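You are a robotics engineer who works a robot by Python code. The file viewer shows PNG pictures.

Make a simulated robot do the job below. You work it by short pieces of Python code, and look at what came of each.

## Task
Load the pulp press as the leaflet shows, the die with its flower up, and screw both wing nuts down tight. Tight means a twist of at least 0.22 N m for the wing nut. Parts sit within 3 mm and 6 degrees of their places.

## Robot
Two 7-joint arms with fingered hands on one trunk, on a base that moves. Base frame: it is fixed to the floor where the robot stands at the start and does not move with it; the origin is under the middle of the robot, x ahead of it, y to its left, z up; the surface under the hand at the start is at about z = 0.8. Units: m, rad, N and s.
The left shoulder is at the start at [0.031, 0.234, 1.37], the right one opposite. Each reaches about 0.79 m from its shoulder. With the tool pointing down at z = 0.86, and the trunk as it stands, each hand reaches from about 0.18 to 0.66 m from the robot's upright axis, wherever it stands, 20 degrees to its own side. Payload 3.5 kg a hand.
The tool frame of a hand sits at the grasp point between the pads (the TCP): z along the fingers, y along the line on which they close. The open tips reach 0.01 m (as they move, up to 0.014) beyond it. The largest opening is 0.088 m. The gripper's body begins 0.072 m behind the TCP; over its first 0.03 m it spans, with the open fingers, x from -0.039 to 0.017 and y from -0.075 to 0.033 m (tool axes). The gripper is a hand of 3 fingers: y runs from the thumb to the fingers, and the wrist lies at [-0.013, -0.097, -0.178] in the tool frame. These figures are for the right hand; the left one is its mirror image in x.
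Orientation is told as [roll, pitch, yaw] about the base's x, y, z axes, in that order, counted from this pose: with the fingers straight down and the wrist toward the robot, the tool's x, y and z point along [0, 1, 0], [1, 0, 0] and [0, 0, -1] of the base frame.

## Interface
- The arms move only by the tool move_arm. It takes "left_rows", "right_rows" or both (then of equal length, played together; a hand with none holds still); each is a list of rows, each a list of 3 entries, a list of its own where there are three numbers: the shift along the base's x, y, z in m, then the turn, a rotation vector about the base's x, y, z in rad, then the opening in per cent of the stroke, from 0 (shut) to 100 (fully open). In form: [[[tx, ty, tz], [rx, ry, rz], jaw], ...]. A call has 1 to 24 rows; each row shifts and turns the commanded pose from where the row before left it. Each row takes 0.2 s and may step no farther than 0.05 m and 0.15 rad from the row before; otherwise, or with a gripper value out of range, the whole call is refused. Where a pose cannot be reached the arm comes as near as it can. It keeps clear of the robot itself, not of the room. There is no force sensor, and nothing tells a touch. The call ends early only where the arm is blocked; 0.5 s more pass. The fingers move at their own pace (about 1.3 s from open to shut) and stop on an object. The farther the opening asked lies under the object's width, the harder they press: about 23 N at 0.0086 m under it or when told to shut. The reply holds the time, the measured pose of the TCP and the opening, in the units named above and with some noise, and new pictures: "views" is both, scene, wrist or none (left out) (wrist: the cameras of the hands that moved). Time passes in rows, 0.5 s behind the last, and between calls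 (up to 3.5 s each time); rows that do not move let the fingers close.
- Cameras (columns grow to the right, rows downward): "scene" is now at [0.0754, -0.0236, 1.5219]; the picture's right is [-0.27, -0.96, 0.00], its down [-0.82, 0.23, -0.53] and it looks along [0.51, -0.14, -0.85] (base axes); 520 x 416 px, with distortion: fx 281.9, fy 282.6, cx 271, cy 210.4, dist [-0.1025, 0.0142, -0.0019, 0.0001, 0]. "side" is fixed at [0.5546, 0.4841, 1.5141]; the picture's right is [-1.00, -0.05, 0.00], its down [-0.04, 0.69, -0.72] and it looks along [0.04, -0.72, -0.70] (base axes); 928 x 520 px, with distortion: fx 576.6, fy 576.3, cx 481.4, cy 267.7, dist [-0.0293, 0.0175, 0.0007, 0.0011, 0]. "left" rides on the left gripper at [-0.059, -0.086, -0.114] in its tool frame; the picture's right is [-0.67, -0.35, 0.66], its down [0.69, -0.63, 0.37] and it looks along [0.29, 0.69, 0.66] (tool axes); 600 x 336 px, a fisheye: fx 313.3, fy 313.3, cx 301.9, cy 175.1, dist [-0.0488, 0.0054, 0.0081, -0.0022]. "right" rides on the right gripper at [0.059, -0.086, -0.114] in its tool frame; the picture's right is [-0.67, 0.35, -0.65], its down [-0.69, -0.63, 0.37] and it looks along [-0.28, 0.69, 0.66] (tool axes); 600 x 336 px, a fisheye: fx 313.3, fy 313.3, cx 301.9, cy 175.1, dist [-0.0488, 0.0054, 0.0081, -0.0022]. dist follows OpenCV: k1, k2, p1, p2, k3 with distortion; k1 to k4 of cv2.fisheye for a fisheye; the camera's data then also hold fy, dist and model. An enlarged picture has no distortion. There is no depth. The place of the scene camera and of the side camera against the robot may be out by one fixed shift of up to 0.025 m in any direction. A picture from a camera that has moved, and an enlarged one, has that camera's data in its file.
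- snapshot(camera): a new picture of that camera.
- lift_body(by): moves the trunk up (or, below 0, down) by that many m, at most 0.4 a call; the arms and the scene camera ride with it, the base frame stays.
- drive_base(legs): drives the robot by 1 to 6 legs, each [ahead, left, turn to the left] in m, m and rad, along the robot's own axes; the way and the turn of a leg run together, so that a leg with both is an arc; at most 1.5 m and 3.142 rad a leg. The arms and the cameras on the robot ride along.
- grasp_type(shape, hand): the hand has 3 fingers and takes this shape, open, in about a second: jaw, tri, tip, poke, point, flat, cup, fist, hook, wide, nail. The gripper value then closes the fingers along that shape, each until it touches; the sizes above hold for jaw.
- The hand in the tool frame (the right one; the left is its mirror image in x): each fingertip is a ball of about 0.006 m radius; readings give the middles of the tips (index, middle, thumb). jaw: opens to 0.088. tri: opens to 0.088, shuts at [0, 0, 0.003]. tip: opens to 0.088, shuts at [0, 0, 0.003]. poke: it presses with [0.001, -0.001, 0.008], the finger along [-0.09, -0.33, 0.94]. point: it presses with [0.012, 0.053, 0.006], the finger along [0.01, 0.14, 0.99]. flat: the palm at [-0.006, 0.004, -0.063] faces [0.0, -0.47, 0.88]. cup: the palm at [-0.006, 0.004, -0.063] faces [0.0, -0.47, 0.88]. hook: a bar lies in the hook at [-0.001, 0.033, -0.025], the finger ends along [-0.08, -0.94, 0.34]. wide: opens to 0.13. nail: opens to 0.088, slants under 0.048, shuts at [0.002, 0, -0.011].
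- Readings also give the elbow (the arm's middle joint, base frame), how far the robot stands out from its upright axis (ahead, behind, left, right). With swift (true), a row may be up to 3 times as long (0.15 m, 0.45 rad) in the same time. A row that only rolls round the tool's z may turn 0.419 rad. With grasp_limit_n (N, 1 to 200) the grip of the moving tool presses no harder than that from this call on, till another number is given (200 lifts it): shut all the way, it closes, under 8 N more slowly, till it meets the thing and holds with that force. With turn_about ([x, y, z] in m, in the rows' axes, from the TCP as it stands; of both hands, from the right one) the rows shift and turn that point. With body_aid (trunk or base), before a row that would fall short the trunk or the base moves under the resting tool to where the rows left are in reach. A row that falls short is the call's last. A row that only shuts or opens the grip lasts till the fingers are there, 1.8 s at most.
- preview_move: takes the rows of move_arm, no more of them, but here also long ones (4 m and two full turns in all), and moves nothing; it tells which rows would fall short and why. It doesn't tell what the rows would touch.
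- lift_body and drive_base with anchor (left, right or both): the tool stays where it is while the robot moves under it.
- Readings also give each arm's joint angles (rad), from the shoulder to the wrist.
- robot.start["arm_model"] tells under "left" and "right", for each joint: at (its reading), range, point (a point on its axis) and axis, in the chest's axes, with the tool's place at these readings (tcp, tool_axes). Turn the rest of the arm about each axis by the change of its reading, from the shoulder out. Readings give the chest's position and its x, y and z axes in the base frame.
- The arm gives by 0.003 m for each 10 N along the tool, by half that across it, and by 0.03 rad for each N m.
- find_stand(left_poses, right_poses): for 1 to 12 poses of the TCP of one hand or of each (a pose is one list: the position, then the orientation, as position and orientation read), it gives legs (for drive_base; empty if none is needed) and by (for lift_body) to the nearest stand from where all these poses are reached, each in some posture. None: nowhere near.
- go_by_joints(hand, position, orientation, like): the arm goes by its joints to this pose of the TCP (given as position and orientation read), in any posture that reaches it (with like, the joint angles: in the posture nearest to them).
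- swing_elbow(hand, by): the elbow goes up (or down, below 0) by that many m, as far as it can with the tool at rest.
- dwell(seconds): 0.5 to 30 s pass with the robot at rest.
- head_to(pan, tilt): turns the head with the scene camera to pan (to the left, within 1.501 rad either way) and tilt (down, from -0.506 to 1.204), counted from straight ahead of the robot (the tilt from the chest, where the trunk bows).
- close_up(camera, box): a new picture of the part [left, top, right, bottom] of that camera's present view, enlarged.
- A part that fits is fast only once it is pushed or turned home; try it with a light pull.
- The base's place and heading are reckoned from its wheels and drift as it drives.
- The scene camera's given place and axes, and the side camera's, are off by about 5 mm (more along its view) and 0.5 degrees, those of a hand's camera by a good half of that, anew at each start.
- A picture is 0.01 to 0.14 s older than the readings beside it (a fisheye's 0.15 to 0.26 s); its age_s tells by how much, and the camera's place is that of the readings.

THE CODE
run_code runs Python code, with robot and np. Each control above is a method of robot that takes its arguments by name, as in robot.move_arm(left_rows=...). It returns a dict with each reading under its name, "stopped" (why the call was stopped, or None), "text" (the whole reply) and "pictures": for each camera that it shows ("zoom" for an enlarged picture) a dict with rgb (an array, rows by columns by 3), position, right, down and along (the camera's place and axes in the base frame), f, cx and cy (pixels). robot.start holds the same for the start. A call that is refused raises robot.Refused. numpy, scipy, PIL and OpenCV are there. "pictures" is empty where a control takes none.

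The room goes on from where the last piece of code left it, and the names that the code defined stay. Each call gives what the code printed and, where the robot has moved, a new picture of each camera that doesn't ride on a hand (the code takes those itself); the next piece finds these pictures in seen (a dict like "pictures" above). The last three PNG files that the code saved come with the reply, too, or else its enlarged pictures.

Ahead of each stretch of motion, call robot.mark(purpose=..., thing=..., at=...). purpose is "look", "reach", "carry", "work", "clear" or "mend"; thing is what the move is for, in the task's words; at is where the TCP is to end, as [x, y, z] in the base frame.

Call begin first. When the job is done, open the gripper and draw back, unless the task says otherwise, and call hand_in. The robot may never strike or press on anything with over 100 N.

Request:
begin()

```text
The code runs in /workdir/runs/start0.
clock: 0.0
left_position: [0.4048, 0.0084, 1.2176]
left_orientation: [0.002, 0.002, 0.0]
left_grip_width: 0.0876
left_shape: jaw
left_fingertips: [[-0.0049, 0.049, 0.0029], [0.0092, 0.0504, 0.0023], [-0.0005, -0.0495, 0.0008]]
left_joint angles: [1.639, 0.679, -1.328, 2.073, 1.698, -1.93, 2.372]
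left_elbow: [0.3192, 0.3078, 1.4208]
right_position: [0.3213, -0.3395, 1.1336]
right_orientation: [0.0, 0.0, 0.0]
right_grip_width: 0.0876
right_shape: jaw
right_fingertips: [[0.0053, 0.049, 0.0021], [-0.0088, 0.0494, 0.0035], [0.0007, -0.0497, 0.0005]]
right_joint angles: [0.136, 0.232, 0.476, 2.505, 2.299, 2.862, 1.775]
right_elbow: [0.079, -0.3209, 1.066]
trunk travel left (down, up): [-0.423, 0.032]
robot x, y, heading: [0.0011, -0.0043, 0.0]
stands out: [0.469, 0.23, 0.363, 0.399]
chest position: [-0.0271, -0.0006, 1.349]
chest axes: [[1.0, 0.0, -0.005], [0.0, 1.0, 0.0007], [0.005, -0.0007, 1.0]]
head pan, tilt: [-0.271, 1.007]
at 0 s; pictures: scene, side
```

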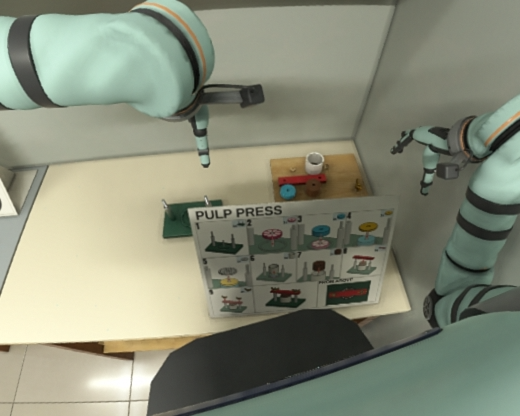

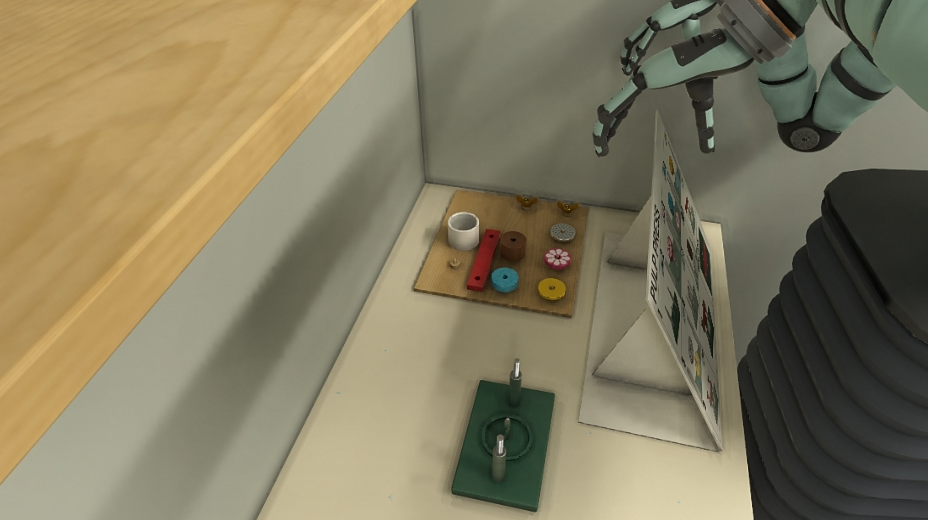

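```python
from PIL import Image
import cv2, os
def save(p,name):
    Image.fromarray(p['rgb']).save(name)
r=robot.close_up(camera='scene',box=[185,190,405,325]); save(r['pictures']['zoom'],'a.png'); print(r['pictures']['zoom']['rgb'].shape)
r=robot.close_up(camera='side',box=[400,180,610,330]); save(r['pictures']['zoom'],'b.png')
r=robot.close_up(camera='side',box=[420,345,590,520]); save(r['pictures']['zoom'],'c.png')
print(r['text'])
print(robot.start.keys())
print(robot.start['arm_model'])
```

```text
(417, 520, 3)
2.94 times; it has an f, cx and cy of its own
dict_keys(['stopped', 'text', 'clock', 'left_position', 'left_orientation', 'left_grip_width', 'left_shape', 'left_fingertips', 'left_joint angles', 'left_elbow', 'right_position', 'right_orientation', 'right_grip_width', 'right_shape', 'right_fingertips', 'right_joint angles', 'right_elbow', 'trunk travel left (down, up)', 'robot x, y, heading', 'stands out', 'chest position', 'chest axes', 'head pan, tilt', 'pictures', 'arm_model'])
{'left': {'at': [1.63904, 0.67928, -1.3282, 2.07275, 1.69768, -1.92999, 2.3712], 'range': [[-1.15192, 2.96706], [-0.40143, 2.56563], [-2.56563, 2.56563], [0.03491, 2.51327], [-2.86234, 2.86234], [-2.86234, 2.86234], [-3.00197, 3.00197]], 'point': [[0.0379, 0.174, 0.0011], [0.0577, 0.2351, 0.0214], [0.1414, 0.2653, 0.0368], [0.3466, 0.3088, 0.0725], [0.3615, 0.2142, 0.0681], [0.3331, 0.0227, 0.0499], [0.3665, 0.0227, 0.0062]], 'axis': [[0.0005, -0.9555, -0.2948], [-0.0697, -0.2942, 0.9532], [-0.9265, -0.335, -0.1711], [0.1564, 0.0706, -0.9852], [0.1458, 0.9849, 0.0937], [-0.7833, 0.6209, 0.0314], [-0.6063, 0.0005, 0.7952]], 'slides': [False, False, False, False, False, False, False], 'tcp': [0.431, 0.0099, -0.1274], 'tool_axes': [[-0.0007, 1.0, -0.0012], [1.0, 0.0007, 0.0056], [0.0056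, -0.0012, -1.0]]}, 'right': {'at': [0.13614, 0.23283, 0.47717, 2.50437, 2.29808, 2.86217, 1.77517], 'range': [[-1.15192, 2.96706], [-0.40143, 2.56563], [-2.56563, 2.56563], [0.03491, 2.51327], [-2.86234, 2.86234], [-2.86234, 2.86234], [-3.00197, 3.00197]], 'point': [[0.0379, -0.1721, 0.0013], [0.0406, -0.2394, 0.0015], [0.0529, -0.2601, -0.0855], [0.1073, -0.3201, -0.2823], [0.1682, -0.3392, -0.2106], [0.2491, -0.351, -0.0342], [0.2824, -0.351, -0.078]], 'axis': [[-0.0005, -0.9551, 0.2962], [-0.9906, -0.0402, -0.1311], [0.1368, -0.2288, -0.9638], [-0.4471, -0.8825, 0.146], [0.4159, -0.0606, 0.9074], [0.9777, 0.176, 0.1149], [0.6053, -0.0005, -0.796]], 'slides': [False, False, False, False, False, False, False], 'tcp': [0.3467, -0.3384, -0.2117], 'tool_axes': [[-0.0002, 1.0, -0.0008], [1.0, 0.0002, 0.0043], [0.0043, -0.0008, -1.0]]}}
at 0 s; pictures: a.png, b.png, c.png
```

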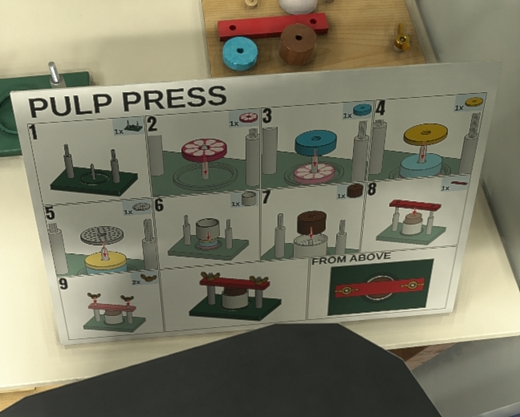

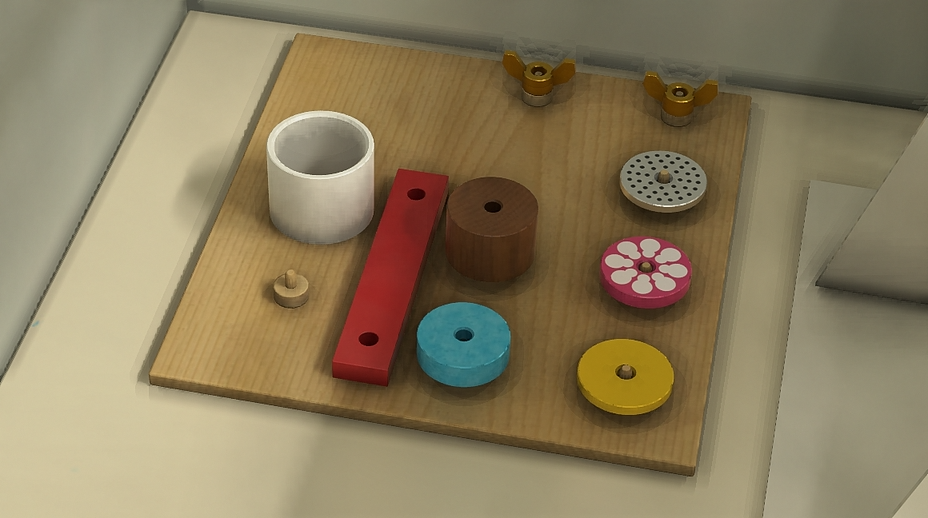

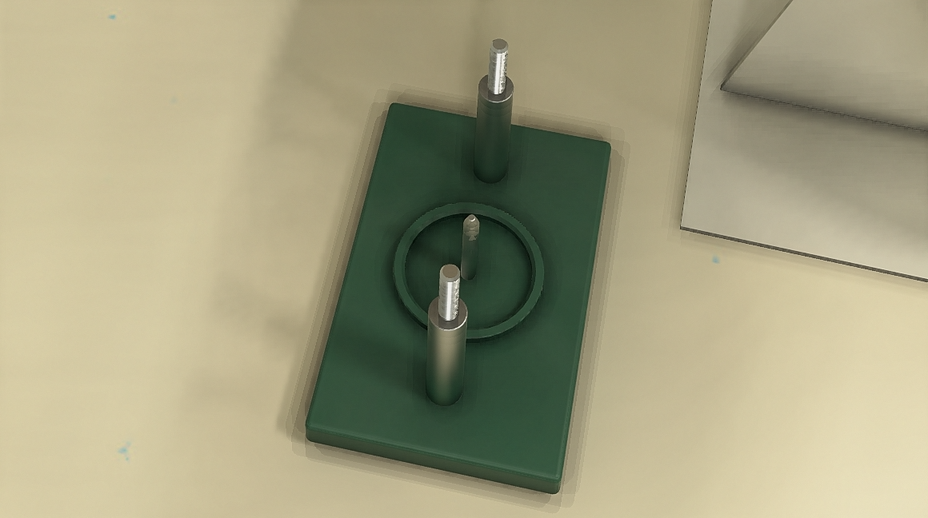

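```python
def zoom(cam,box,name=None,scale=1):
    r=robot.close_up(camera=cam,box=box); p=r['pictures']['zoom']
    if name:
        im=Image.fromarray(p['rgb'])
        if scale!=1: im=im.resize((int(im.width*scale),int(im.height*scale)),Image.LANCZOS)
        im.save(name)
    return p
zoom('scene',[192,205,302,293],'a.png',2)
zoom('scene',[285,200,400,292],'b.png',2)
zoom('scene',[205,250,385,325],'c.png',2)
```

```text
at 0 s; pictures: a.png, b.png, c.png
```

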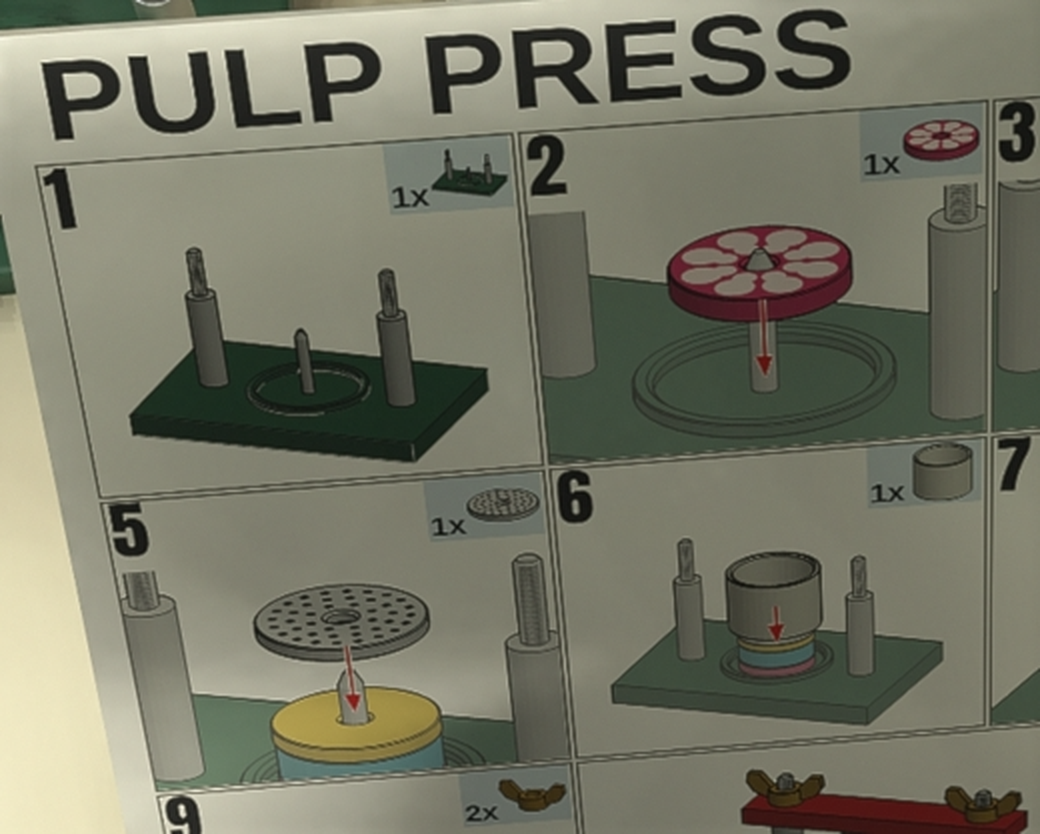

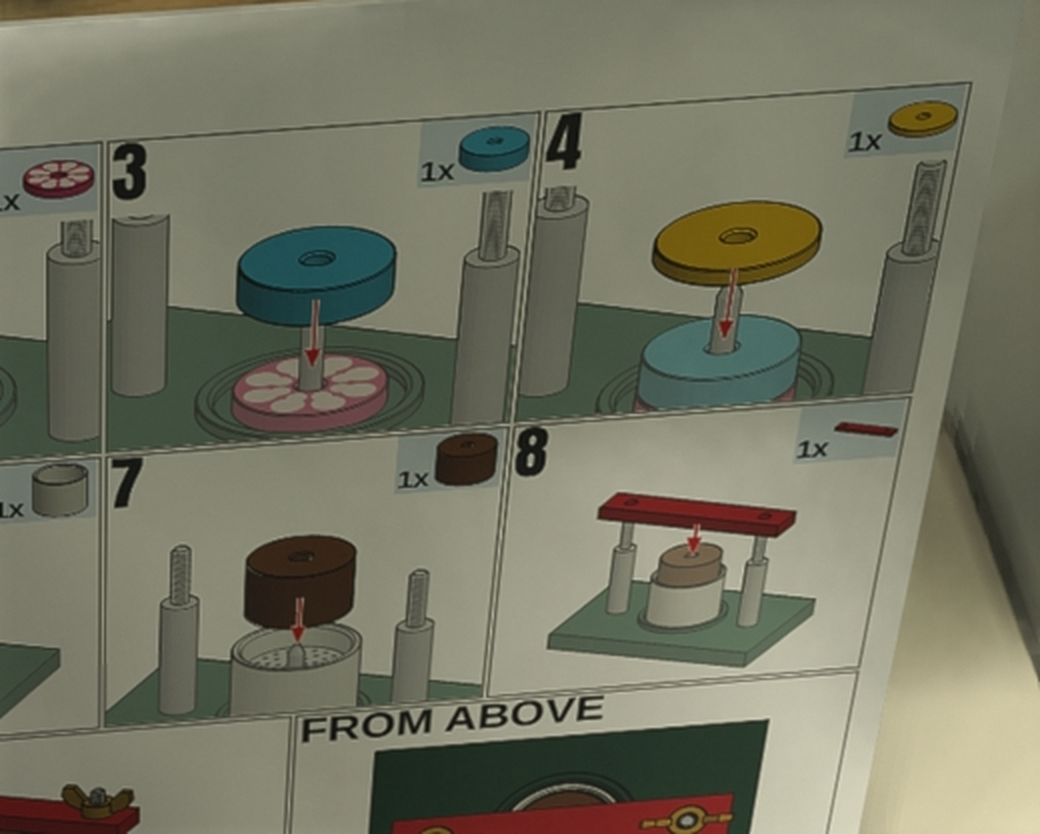

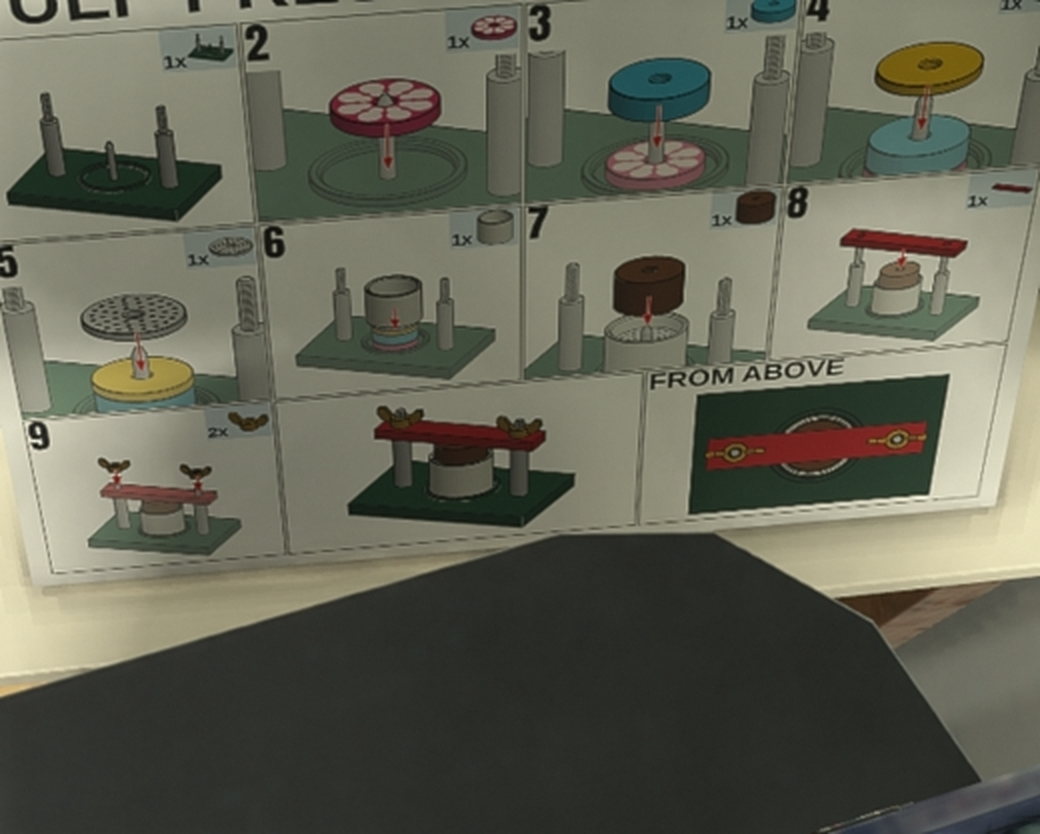

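```python
for k,p in robot.start['pictures'].items():
    print(k,{a:b for a,b in p.items() if a!='rgb'})
zs1=zoom('side',[490,185,600,255],'a.png',1.5)
print({a:b for a,b in zs1.items() if a!='rgb'}, zs1['rgb'].shape)
zs2=zoom('side',[435,205,590,305],'b.png',1.5)
zc1=zoom('scene',[265,140,375,215],'c.png',2.5)
print({a:b for a,b in zc1.items() if a!='rgb'}, zc1['rgb'].shape)
```

```text
scene {'position': array([ 0.0754, -0.0236,  1.5219]), 'right': array([-2.671e-01, -9.637e-01,  7.000e-04]), 'down': array([-0.8172,  0.2261, -0.5301]), 'along': array([ 0.5107, -0.1421, -0.848 ]), 'f': 281.9, 'cx': 271.0, 'cy': 210.4, 'fy': 282.6, 'dist': array([-1.025e-01,  1.420e-02, -1.900e-03,  1.000e-04,  0.000e+00]), 'model': 'radial', 'age_s': 0.048}
right {'position': array([ 0.2333, -0.281 ,  1.2482]), 'right': array([ 0.3511, -0.6711,  0.6529]), 'down': array([-0.6306, -0.6849, -0.365 ]), 'along': array([ 0.6922, -0.2836, -0.6637]), 'f': 313.3, 'cx': 301.9, 'cy': 175.1, 'fy': 313.3, 'dist': array([-0.0488,  0.0054,  0.0081, -0.0022]), 'model': 'fisheye', 'age_s': 0.212}
left {'position': array([ 0.3196, -0.0508,  1.3317]), 'right': array([-0.3499, -0.6701, -0.6546]), 'down': array([-0.6306,  0.6853, -0.3643]), 'along': array([ 0.6927,  0.2853, -0.6624]), 'f': 313.3, 'cx': 301.9, 'cy': 175.1, 'fy': 313.3, 'dist': array([-0.0488,  0.0054,  0.0081, -0.0022]), 'model': 'fisheye', 'age_s': 0.232}
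side {'position': array([0.5546, 0.4841, 1.5141]), 'right': array([-0.9986, -0.0532,  0.    ]), 'down': array([-0.037 ,  0.695 , -0.7181]), 'along': array([ 0.0382, -0.7171, -0.696 ]), 'f': 576.6, 'cx': 481.4, 'cy': 267.7, 'fy': 576.3, 'dist': array([-0.0293,  0.0175,  0.0007,  0.0011,  0.    ]), 'model': 'radial', 'age_s': 0.086}
{'position': array([0.5546, 0.4841, 1.5141]), 'right': array([-0.9986, -0.0532,  0.    ]), 'down': array([-0.037 ,  0.695 , -0.7181]), 'along': array([ 0.0382, -0.7171, -0.696 ]), 'f': 4254.7, 'cx': -5.9, 'cy': 611.8, 'age_s': 0.086} (518, 928, 3)
{'position': array([ 0.0754, -0.0236,  1.5219]), 'right': array([-2.671e-01, -9.637e-01,  7.000e-04]), 'down': array([-0.8172,  0.2261, -0.5301]), 'along': array([ 0.5107, -0.1421, -0.848 ]), 'f': 1307.5, 'cx': 27.9, 'cy': 363.3, 'age_s': 0.048} (417, 520, 3)
at 0 s; pictures: a.png, b.png, c.png
```

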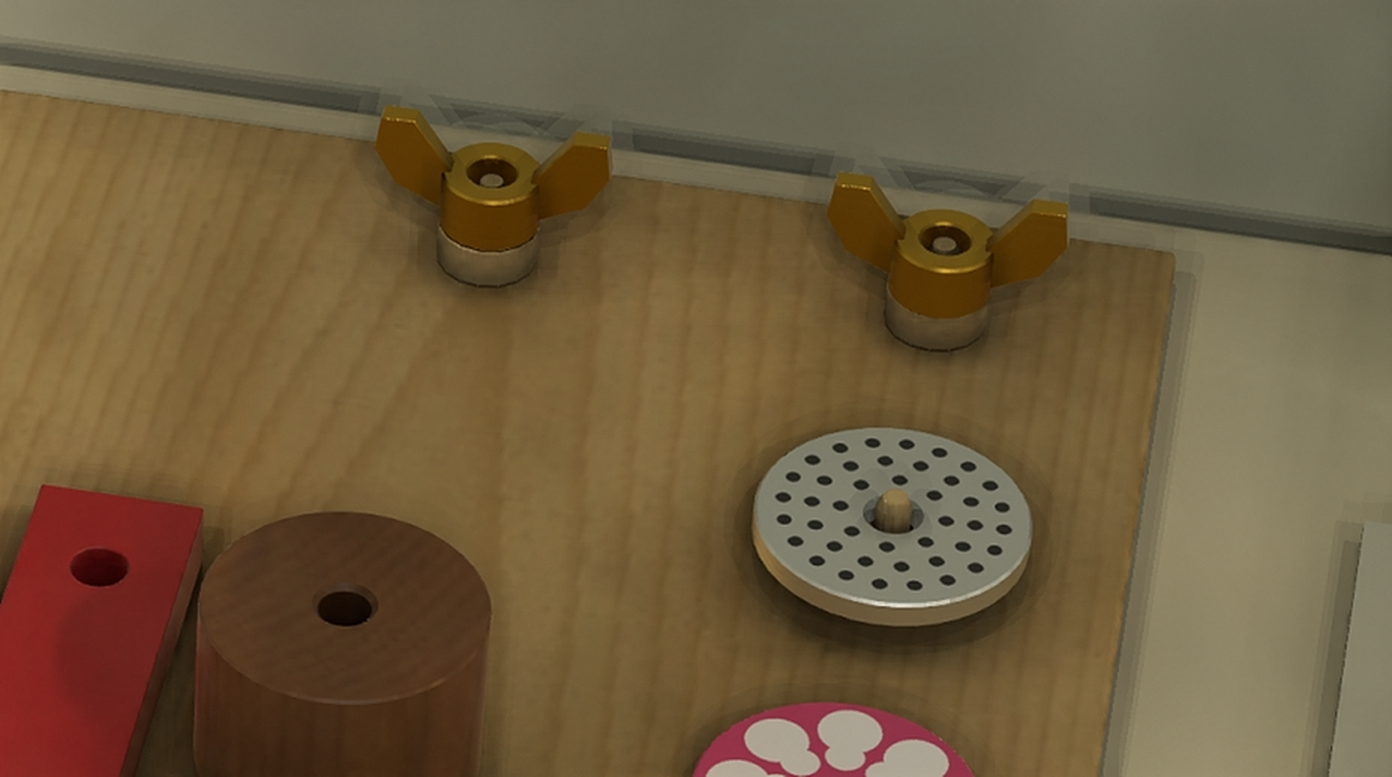

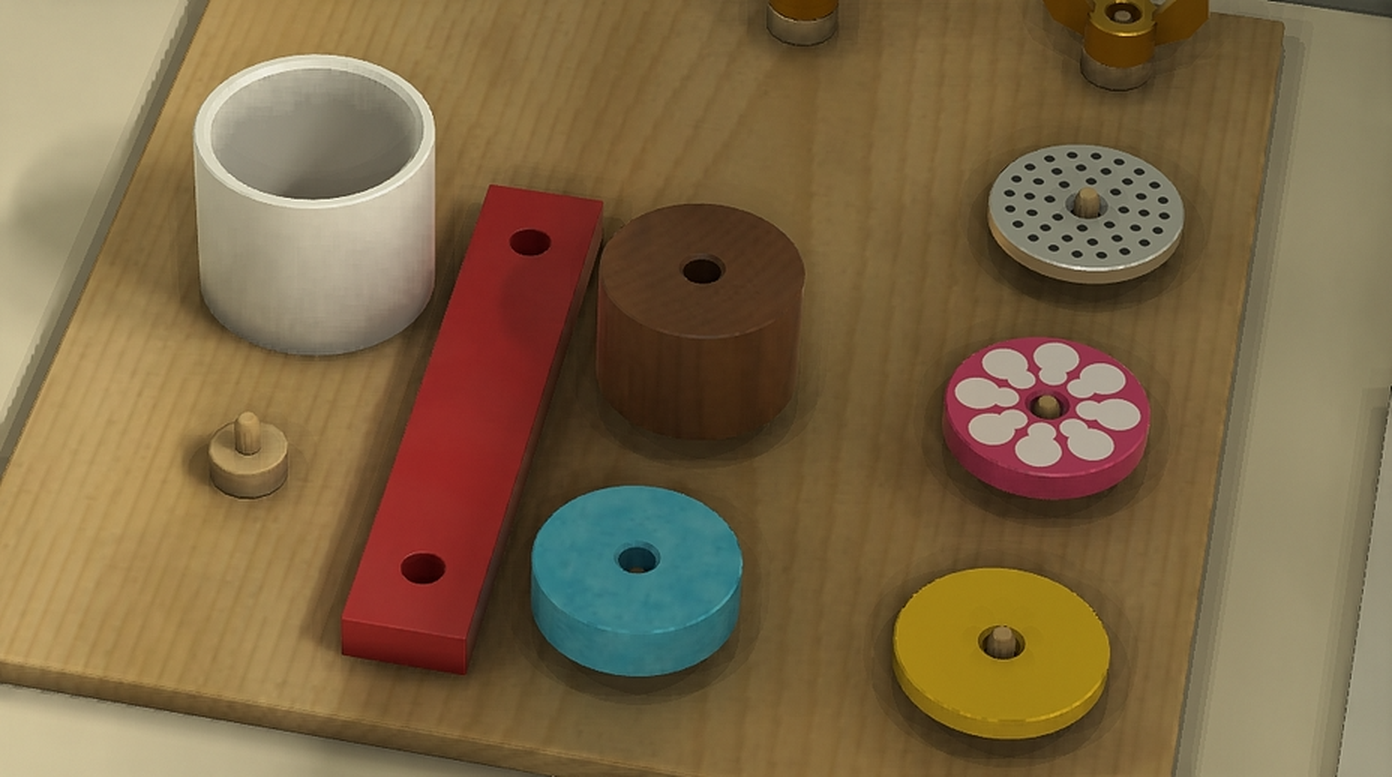

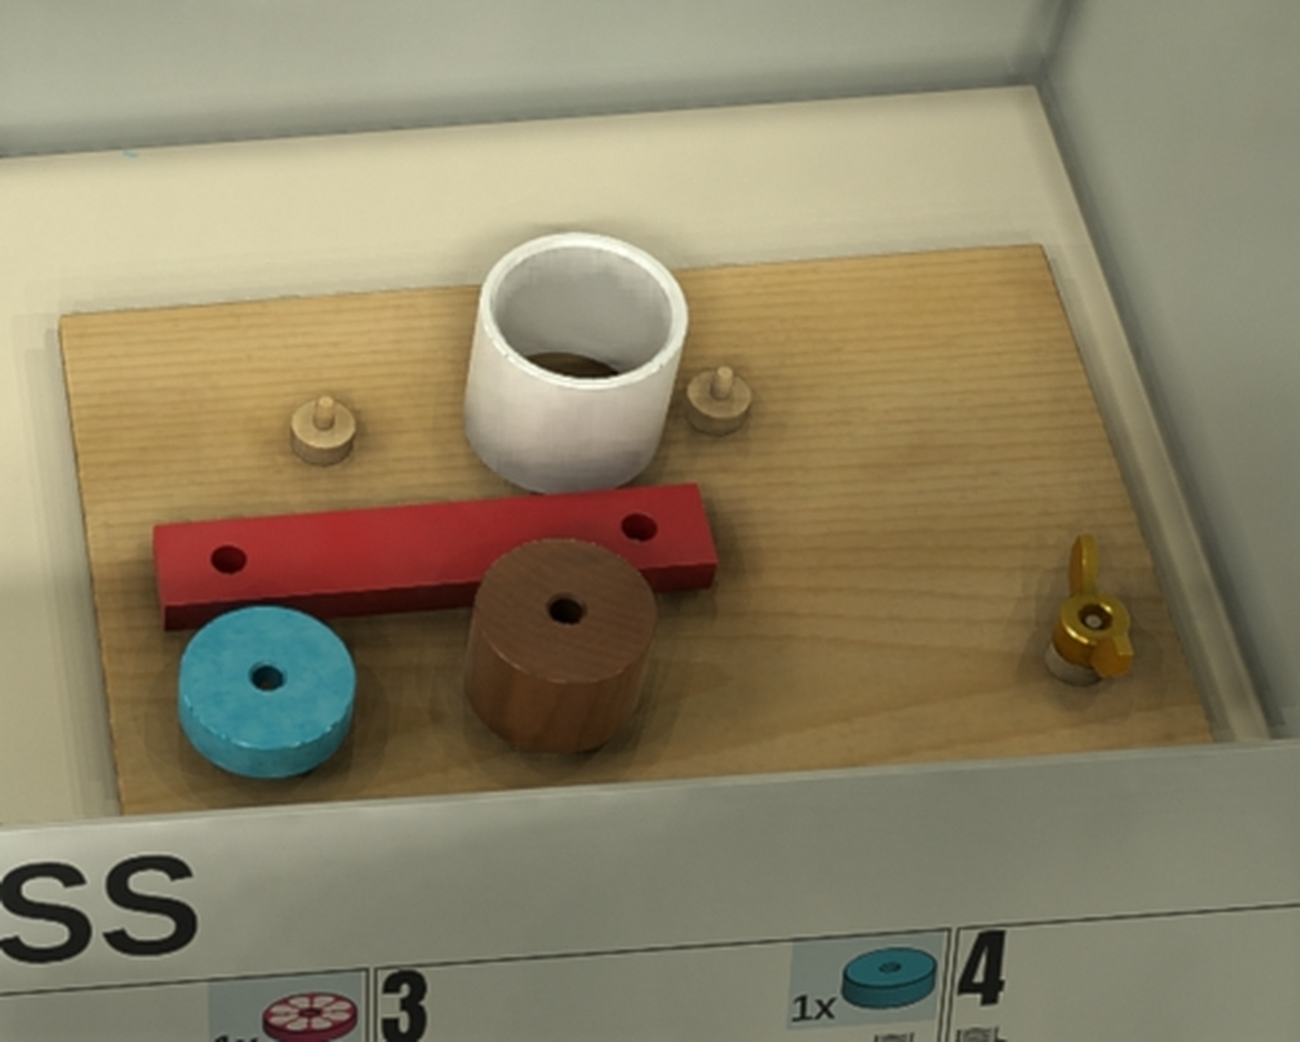

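```python
def snap(cam):
    return robot.snapshot(camera=cam)['pictures'][cam]
def save(p,name,scale=1):
    im=Image.fromarray(p['rgb'] if isinstance(p,dict) else p)
    if scale!=1: im=im.resize((int(im.width*scale),int(im.height*scale)),Image.LANCZOS)
    im.save(name)
pl=snap('left'); pr=snap('right'); ps=snap('scene')
save(pl,'a.png',2); save(pr,'b.png',2); save(ps,'c.png',2.5)
```

```text
at 0 s; pictures: a.png, b.png, c.png
```

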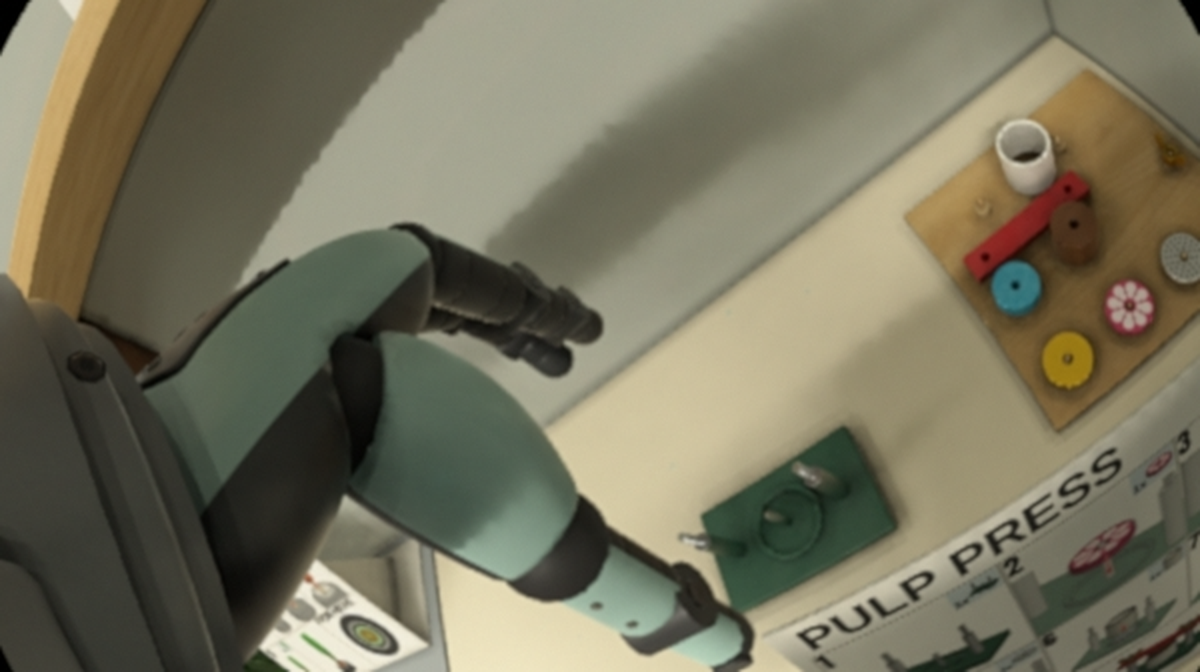

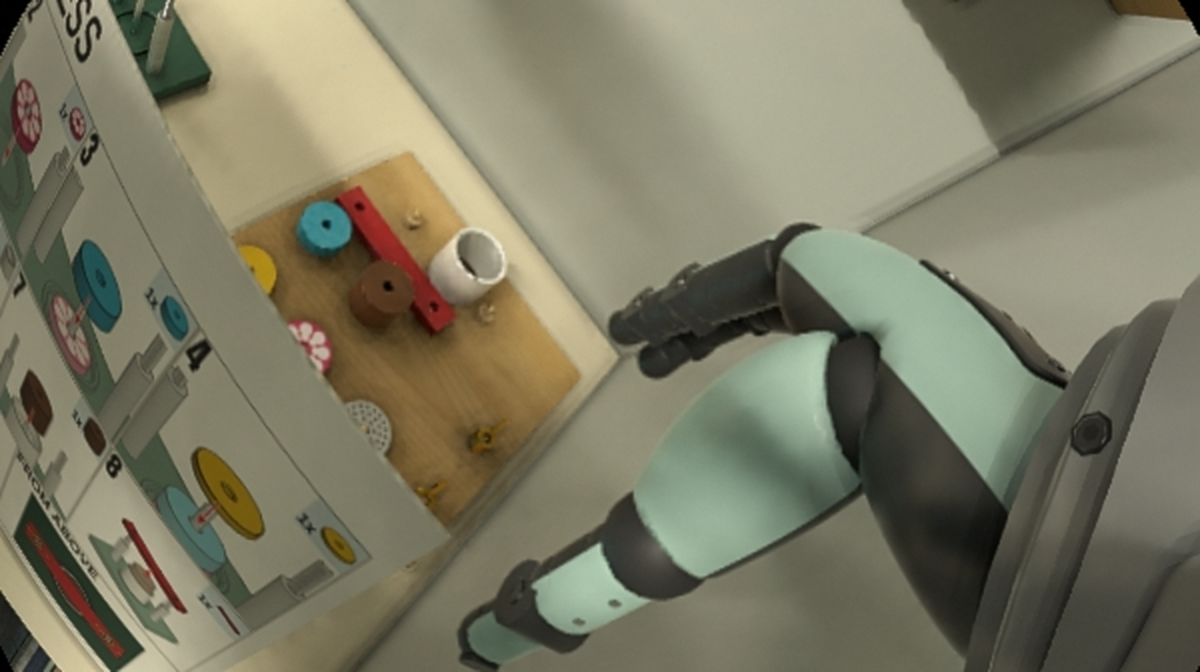

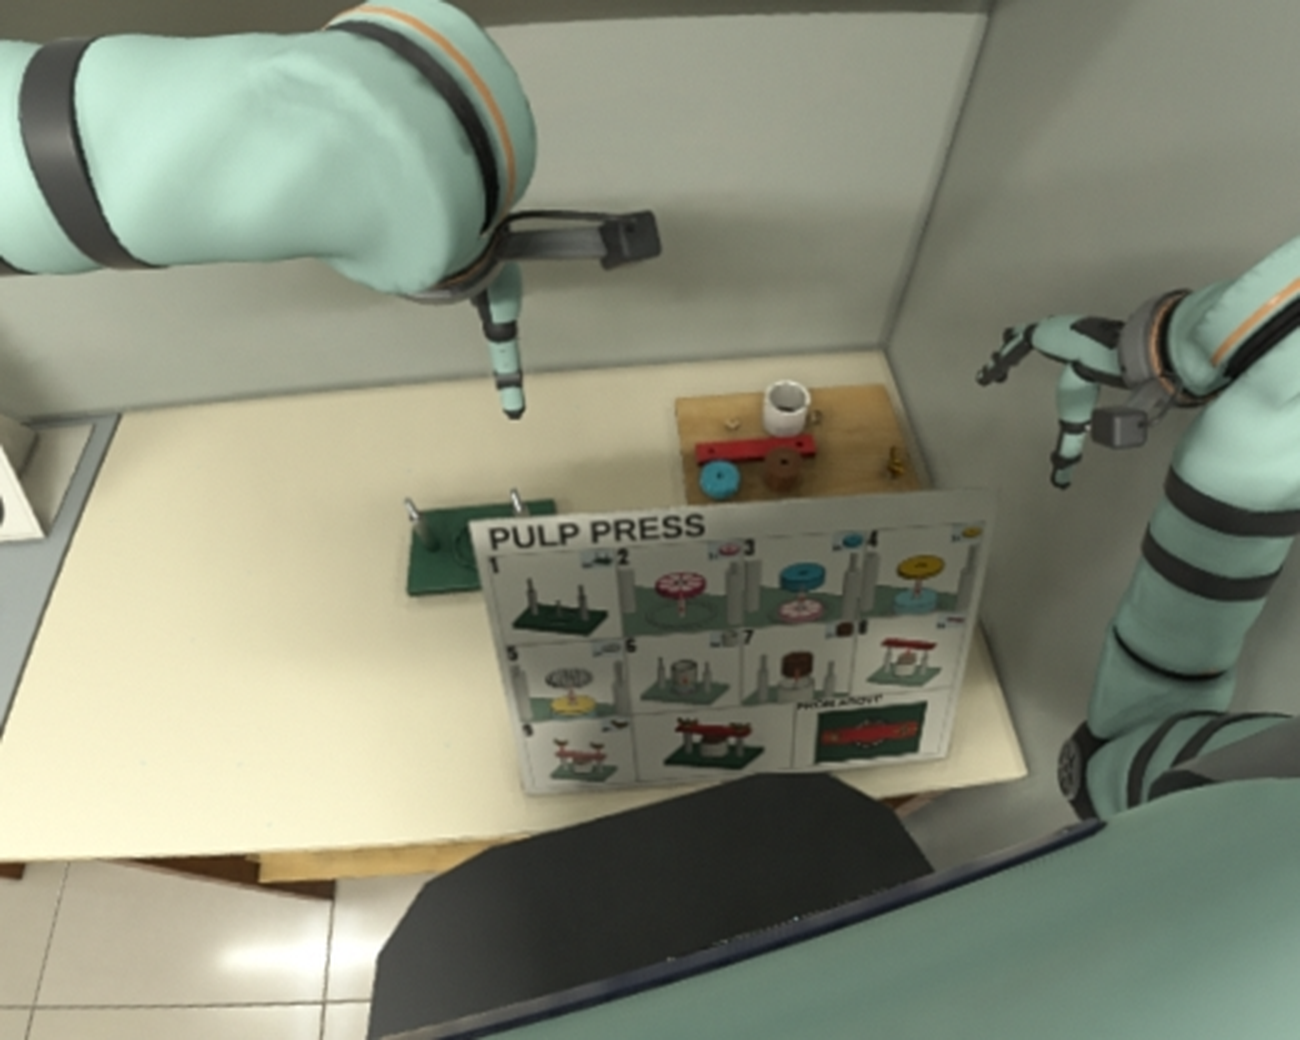

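```python
from scipy.spatial.transform import Rotation as Rot
from scipy.optimize import least_squares
np.set_printoptions(precision=4,suppress=True,linewidth=150)
def Rcam(p):
    M=np.array([p['right'],p['down'],p['along']],float).T
    U,S,Vt=np.linalg.svd(M); return U@Vt
def Kc(p): return np.array([[p['f'],0,p['cx']],[0,p.get('fy',p['f']),p['cy']],[0,0,1.]])
def norm_pt(p,u,v):
    pt=np.array([[[u,v]]],float)
    if 'dist' in p and p.get('model')=='fisheye':
        x=cv2.fisheye.undistortPoints(pt,Kc(p),np.array(p['dist'],float))[0,0]
    elif 'dist' in p:
        x=cv2.undistortPointsIter(pt,Kc(p),np.array(p['dist'],float),None,None,(3,100,1e-10))[0,0]
    else: x=np.array([(u-p['cx'])/p['f'],(v-p['cy'])/p['f']])
    d=np.array([x[0],x[1],1.]); return d/np.linalg.norm(d)
def ray(p,u,v): return np.array(p['position'],float), Rcam(p)@norm_pt(p,u,v)
def proj(p,X):
    X=np.atleast_2d(np.array(X,float)); c=(X-np.array(p['position']))@Rcam(p)
    if 'dist' in p and p.get('model')=='fisheye':
        r=np.hypot(c[:,0],c[:,1]); th=np.arctan2(r,c[:,2]); k=p['dist']
        td=th*(1+k[0]*th**2+k[1]*th**4+k[2]*th**6+k[3]*th**8); s=td/np.maximum(r,1e-12)
        o=np.stack([p['f']*c[:,0]*s+p['cx'],p['fy']*c[:,1]*s+p['cy']],1)
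    elif 'dist' in p:
        o=cv2.projectPoints(c.reshape(-1,1,3),np.zeros(3),np.zeros(3),Kc(p),np.array(p['dist'],float))[0].reshape(-1,2)
    else: o=np.stack([p['f']*c[:,0]/c[:,2]+p['cx'],p['f']*c[:,1]/c[:,2]+p['cy']],1)
    return o if len(o)>1 else o[0]
def onz(p,u,v,z):
    o,d=ray(p,u,v); return o+d*(z-o[2])/d[2]
def tri(rays):
    A=np.zeros((3,3));b=np.zeros(3)
    for o,d in rays:
        M=np.eye(3)-np.outer(d,d);A+=M;b+=M@o
    X=np.linalg.solve(A,b)
    return X,np.array([np.linalg.norm(np.cross(X-o,d)) for o,d in rays])
psd=snap('side')
def u(x,s): return (x+0.5)/s-0.5
def R_(p,x,y,s=1): return ray(p,u(x,s),u(y,s))
pts={
'blue':[R_(zs2,637,557,1.5),R_(zc1,266,677,2.5),R_(pl,1015,285,2),R_(pr,326,224,2)],
'brown':[R_(zs2,703,269,1.5),R_(zc1,566,609,2.5),R_(pl,1073,224,2),R_(pr,387,286,2)],
'barL':[R_(zs2,423,568,1.5),R_(zc1,228,559,2.5),R_(pl,985,257,2),R_(pr,360,206,2)],
'barR':[R_(zs2,530,242,1.5),R_(zc1,639,527,2.5),R_(pl,1070,189,2),R_(pr,434,308,2)],
'nut1':[R_(zs1,492,172,1.5),R_(zc1,1095,617,2.5),R_(pr,486,437,2)],
'boardFL':[R_(psd,414,288),R_(zc1,61,315,2.5),R_(pl,906,216,2),R_(pr,412,152,2)],
'boardFR':[R_(psd,456,190),R_(zc1,1042,244,2.5),R_(pl,1087,70,2),R_(pr,579,375,2)],
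'corner':[R_(psd,426,183),R_(zc1,1035,86,2.5),R_(pl,1053,34,2),R_(pr,618,354,2)],
'leafTL':[R_(psd,647,302),R_(ps,470,522,2.5),R_(pl,764,634,2)],
'leafTR':[R_(psd,657,110),R_(ps,998,487,2.5),R_(pr,450,537,2)],
'leafBL':[R_(psd,722,450),R_(ps,524,796,2.5)],
'postL':[R_(psd,500,438),R_(ps,409,502,2.5),R_(pl,683,538,2)],
'postR':[R_(psd,517,361),R_(ps,514,492,2.5),R_(pl,797,467,2)],
'yellow':[R_(zs2,1001,643,1.5),R_(pl,1067,358,2)],
'die':[R_(zs2,1047,404,1.5),R_(pl,1130,305,2)],
'sieve':[R_(zs2,1087,206,1.5),R_(pl,1184,258,2)],
}
for k,v in pts.items():
    X,e=tri(v); print(k,X,e, '| side+scene',tri(v[:2])[0], '| hands', tri(v[2:])[0] if len(v)==4 else '')
```

```text
blue [ 0.5432 -0.1984  0.832 ] [0.0084 0.0087 0.0056 0.0099] | side+scene [ 0.5519 -0.2095  0.8225] | hands [ 0.53   -0.1931  0.8453]
brown [ 0.5311 -0.2738  0.8491] [0.008  0.0093 0.0056 0.0104] | side+scene [ 0.5395 -0.2864  0.84  ] | hands [ 0.5173 -0.2656  0.8635]
barL [ 0.5902 -0.2029  0.8216] [0.0079 0.0088 0.0061 0.0096] | side+scene [ 0.5992 -0.2137  0.8127] | hands [ 0.5748 -0.1975  0.8365]
barR [ 0.5713 -0.3154  0.8191] [0.0081 0.0084 0.0079 0.0101] | side+scene [ 0.5803 -0.3266  0.8114] | hands [ 0.5523 -0.3051  0.8393]
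nut1 [ 0.5097 -0.4177  0.8247] [0.0048 0.0091 0.0109] | side+scene [ 0.5145 -0.4314  0.8172] | hands 
boardFL [ 0.6984 -0.1873  0.8075] [0.0067 0.0079 0.007  0.0085] | side+scene [ 0.7074 -0.196   0.8007] | hands [ 0.678  -0.1832  0.8242]
boardFR [ 0.6507 -0.4727  0.8033] [0.0074 0.0099 0.0082 0.012 ] | side+scene [ 0.6602 -0.4879  0.7956] | hands [ 0.6241 -0.4506  0.8294]
corner [ 0.7181 -0.5025  0.7984] [0.0058 0.009  0.0069 0.0119] | side+scene [ 0.7272 -0.5176  0.7897] | hands [ 0.6885 -0.4789  0.826 ]
leafTL [0.3969 0.0595 1.0617] [0.0036 0.0056 0.0075] | side+scene [0.4006 0.0563 1.0585] | hands 
leafTR [ 0.3175 -0.353   1.0622] [0.0044 0.0073 0.009 ] | side+scene [ 0.3201 -0.3636  1.0582] | hands 
leafBL [0.2497 0.0853 0.7999] [0.0026 0.0026] | side+scene [0.2497 0.0853 0.7999] | hands 
postL [0.5466 0.1451 0.9112] [0.0049 0.0045 0.0085] | side+scene [0.5513 0.1419 0.9081] | hands 
postR [0.5289 0.0344 0.9111] [0.004  0.0046 0.0078] | side+scene [0.5329 0.0308 0.9087] | hands 
yellow [ 0.4671 -0.1902  0.8141] [0.0063 0.0063] | side+scene [ 0.4671 -0.1902  0.8141] | hands 
die [ 0.4538 -0.2687  0.8118] [0.0065 0.0065] | side+scene [ 0.4538 -0.2687  0.8118] | hands 
sieve [ 0.4402 -0.3466  0.805 ] [0.0068 0.0068] | side+scene [ 0.4402 -0.3466  0.805 ] | hands
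at 0 s; pictures: none, as the robot has not moved
```

```python
R0=np.array([[0,1,0],[1,0,0],[0,0,-1.]]).T
def Rtool(o): return Rot.from_euler('xyz',o).as_matrix()@R0
def tips(r,h): return np.array(r[h+'_position'])+np.array(r[h+'_fingertips'])@Rtool(r[h+'_orientation']).T
def overlay(p,P,name,scale=1,col=(255,0,0),rad=3):
    im=cv2.resize(np.ascontiguousarray(p['rgb']),None,fx=scale,fy=scale,interpolation=cv2.INTER_CUBIC)
    for q in np.atleast_2d(proj(p,P)):
        cv2.circle(im,(int(round(((q[0]+.5)*scale-.5)*16)),int(round(((q[1]+.5)*scale-.5)*16))),rad*16,col,1,cv2.LINE_AA,4)
    Image.fromarray(im).save(name)
T0=np.vstack([tips(robot.start,'left'),tips(robot.start,'right')])
print(T0)
zf1=zoom('side',[575,20,735,170]); overlay(zf1,T0,'a.png',1.5); print(proj(zf1,T0)*1.5)
zf2=zoom('scene',[375,120,465,200]); overlay(zf2,T0,'b.png',2); print(proj(zf2,T0)*2)
zf3=zoom('scene',[160,110,250,182]); overlay(zf3,T0,'c.png',2); print(proj(zf3,T0)*2)
```

```text
[[ 0.4538  0.0035  1.2146]
 [ 0.4552  0.0176  1.2152]
 [ 0.3553  0.0079  1.2169]
 [ 0.3703 -0.3342  1.1315]
 [ 0.3707 -0.3483  1.1301]
 [ 0.2716 -0.3388  1.1331]]
[[ 480.7324  659.6273]
 [ 482.1661  698.4439]
 [1026.139   677.381 ]
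 [ 596.1045  277.5965]
 [ 587.0447  260.2657]
 [ 942.3716  273.3015]]
[[-1791.9008    74.7212]
 [-1881.2241    81.7845]
 [-1742.4533   518.9605]
 [  149.6578   387.8986]
 [  212.6683   376.9268]
 [  453.8121   787.7647]]
[[ 383.6623  168.6537]
 [ 282.0585  176.688 ]
 [ 439.9082  673.969 ]
 [2592.1555  524.8881]
 [2663.829   512.4078]
 [2938.1263  979.7296]]
at 0 s; pictures: a.png, b.png, c.png
```

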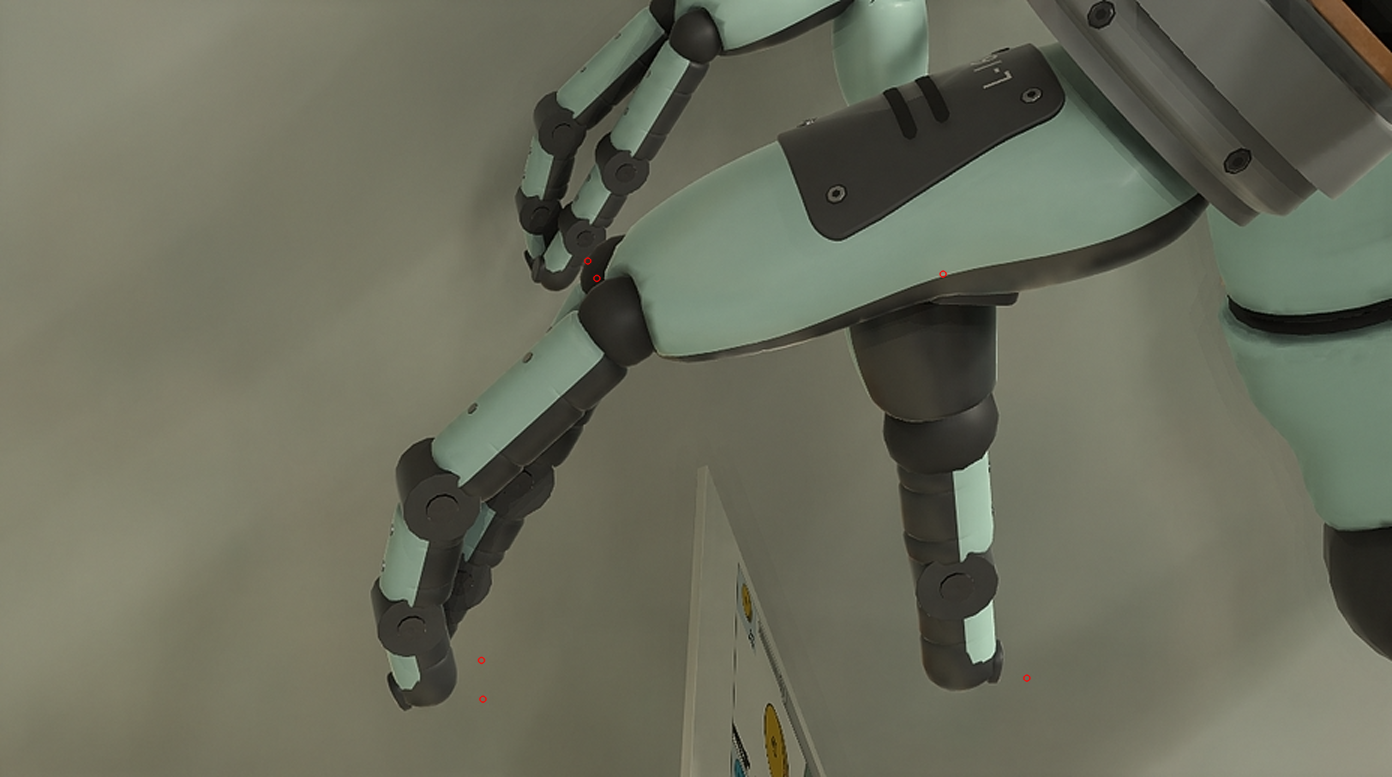

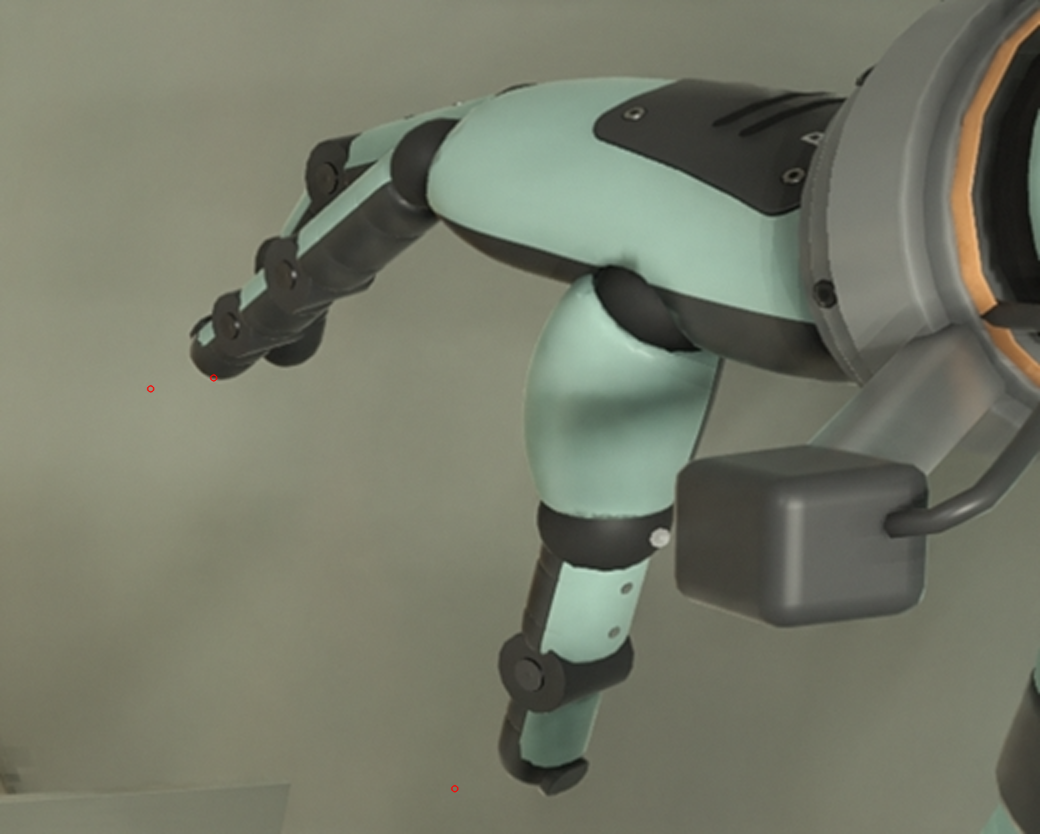

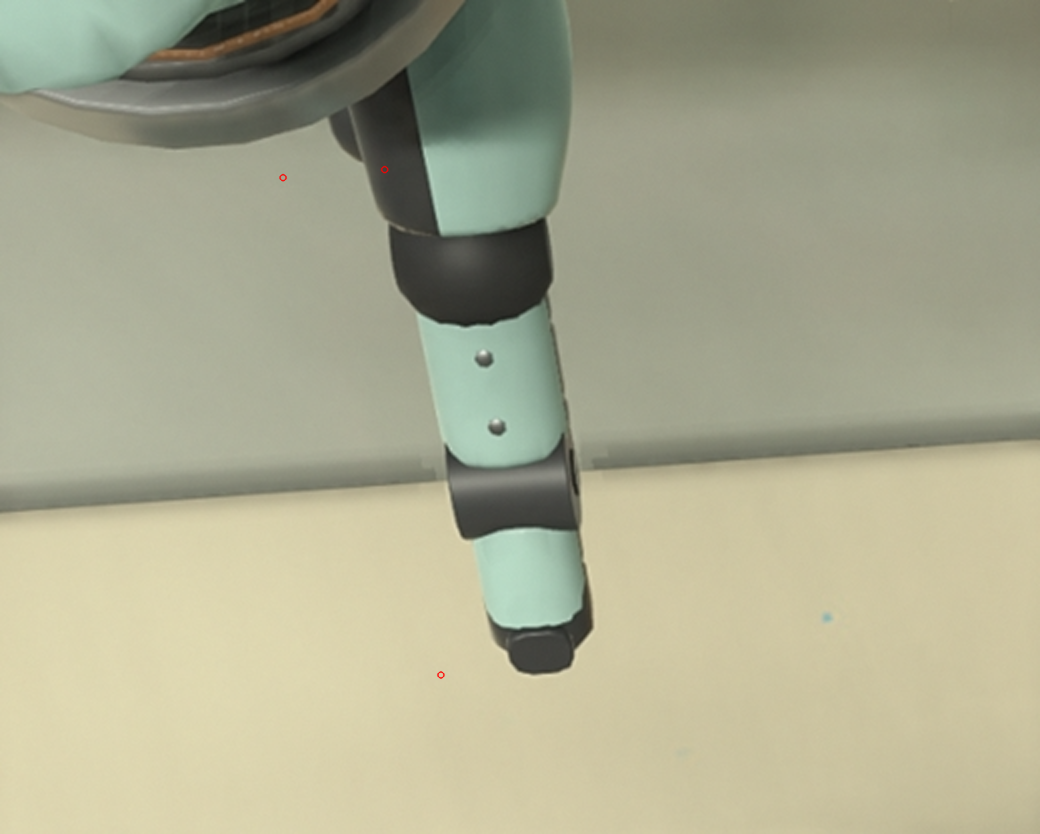

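```python
zl1=zoom('left',[440,20,600,220],'a.png',2.5); print(zl1['rgb'].shape, {a:b for a,b in zl1.items() if a!='rgb'})
zr1=zoom('right',[110,70,320,260],'b.png',2.5)
zl2=zoom('left',[330,200,460,320],'c.png',2.5)
```

```text
(600, 600, 3) {'position': array([ 0.3196, -0.0508,  1.3317]), 'right': array([-0.3499, -0.6701, -0.6546]), 'down': array([-0.6306,  0.6853, -0.3643]), 'along': array([ 0.6927,  0.2853, -0.6624]), 'f': 444.4, 'cx': -214.0, 'cy': 460.1, 'age_s': 0.232}
at 0 s; pictures: a.png, b.png, c.png
```

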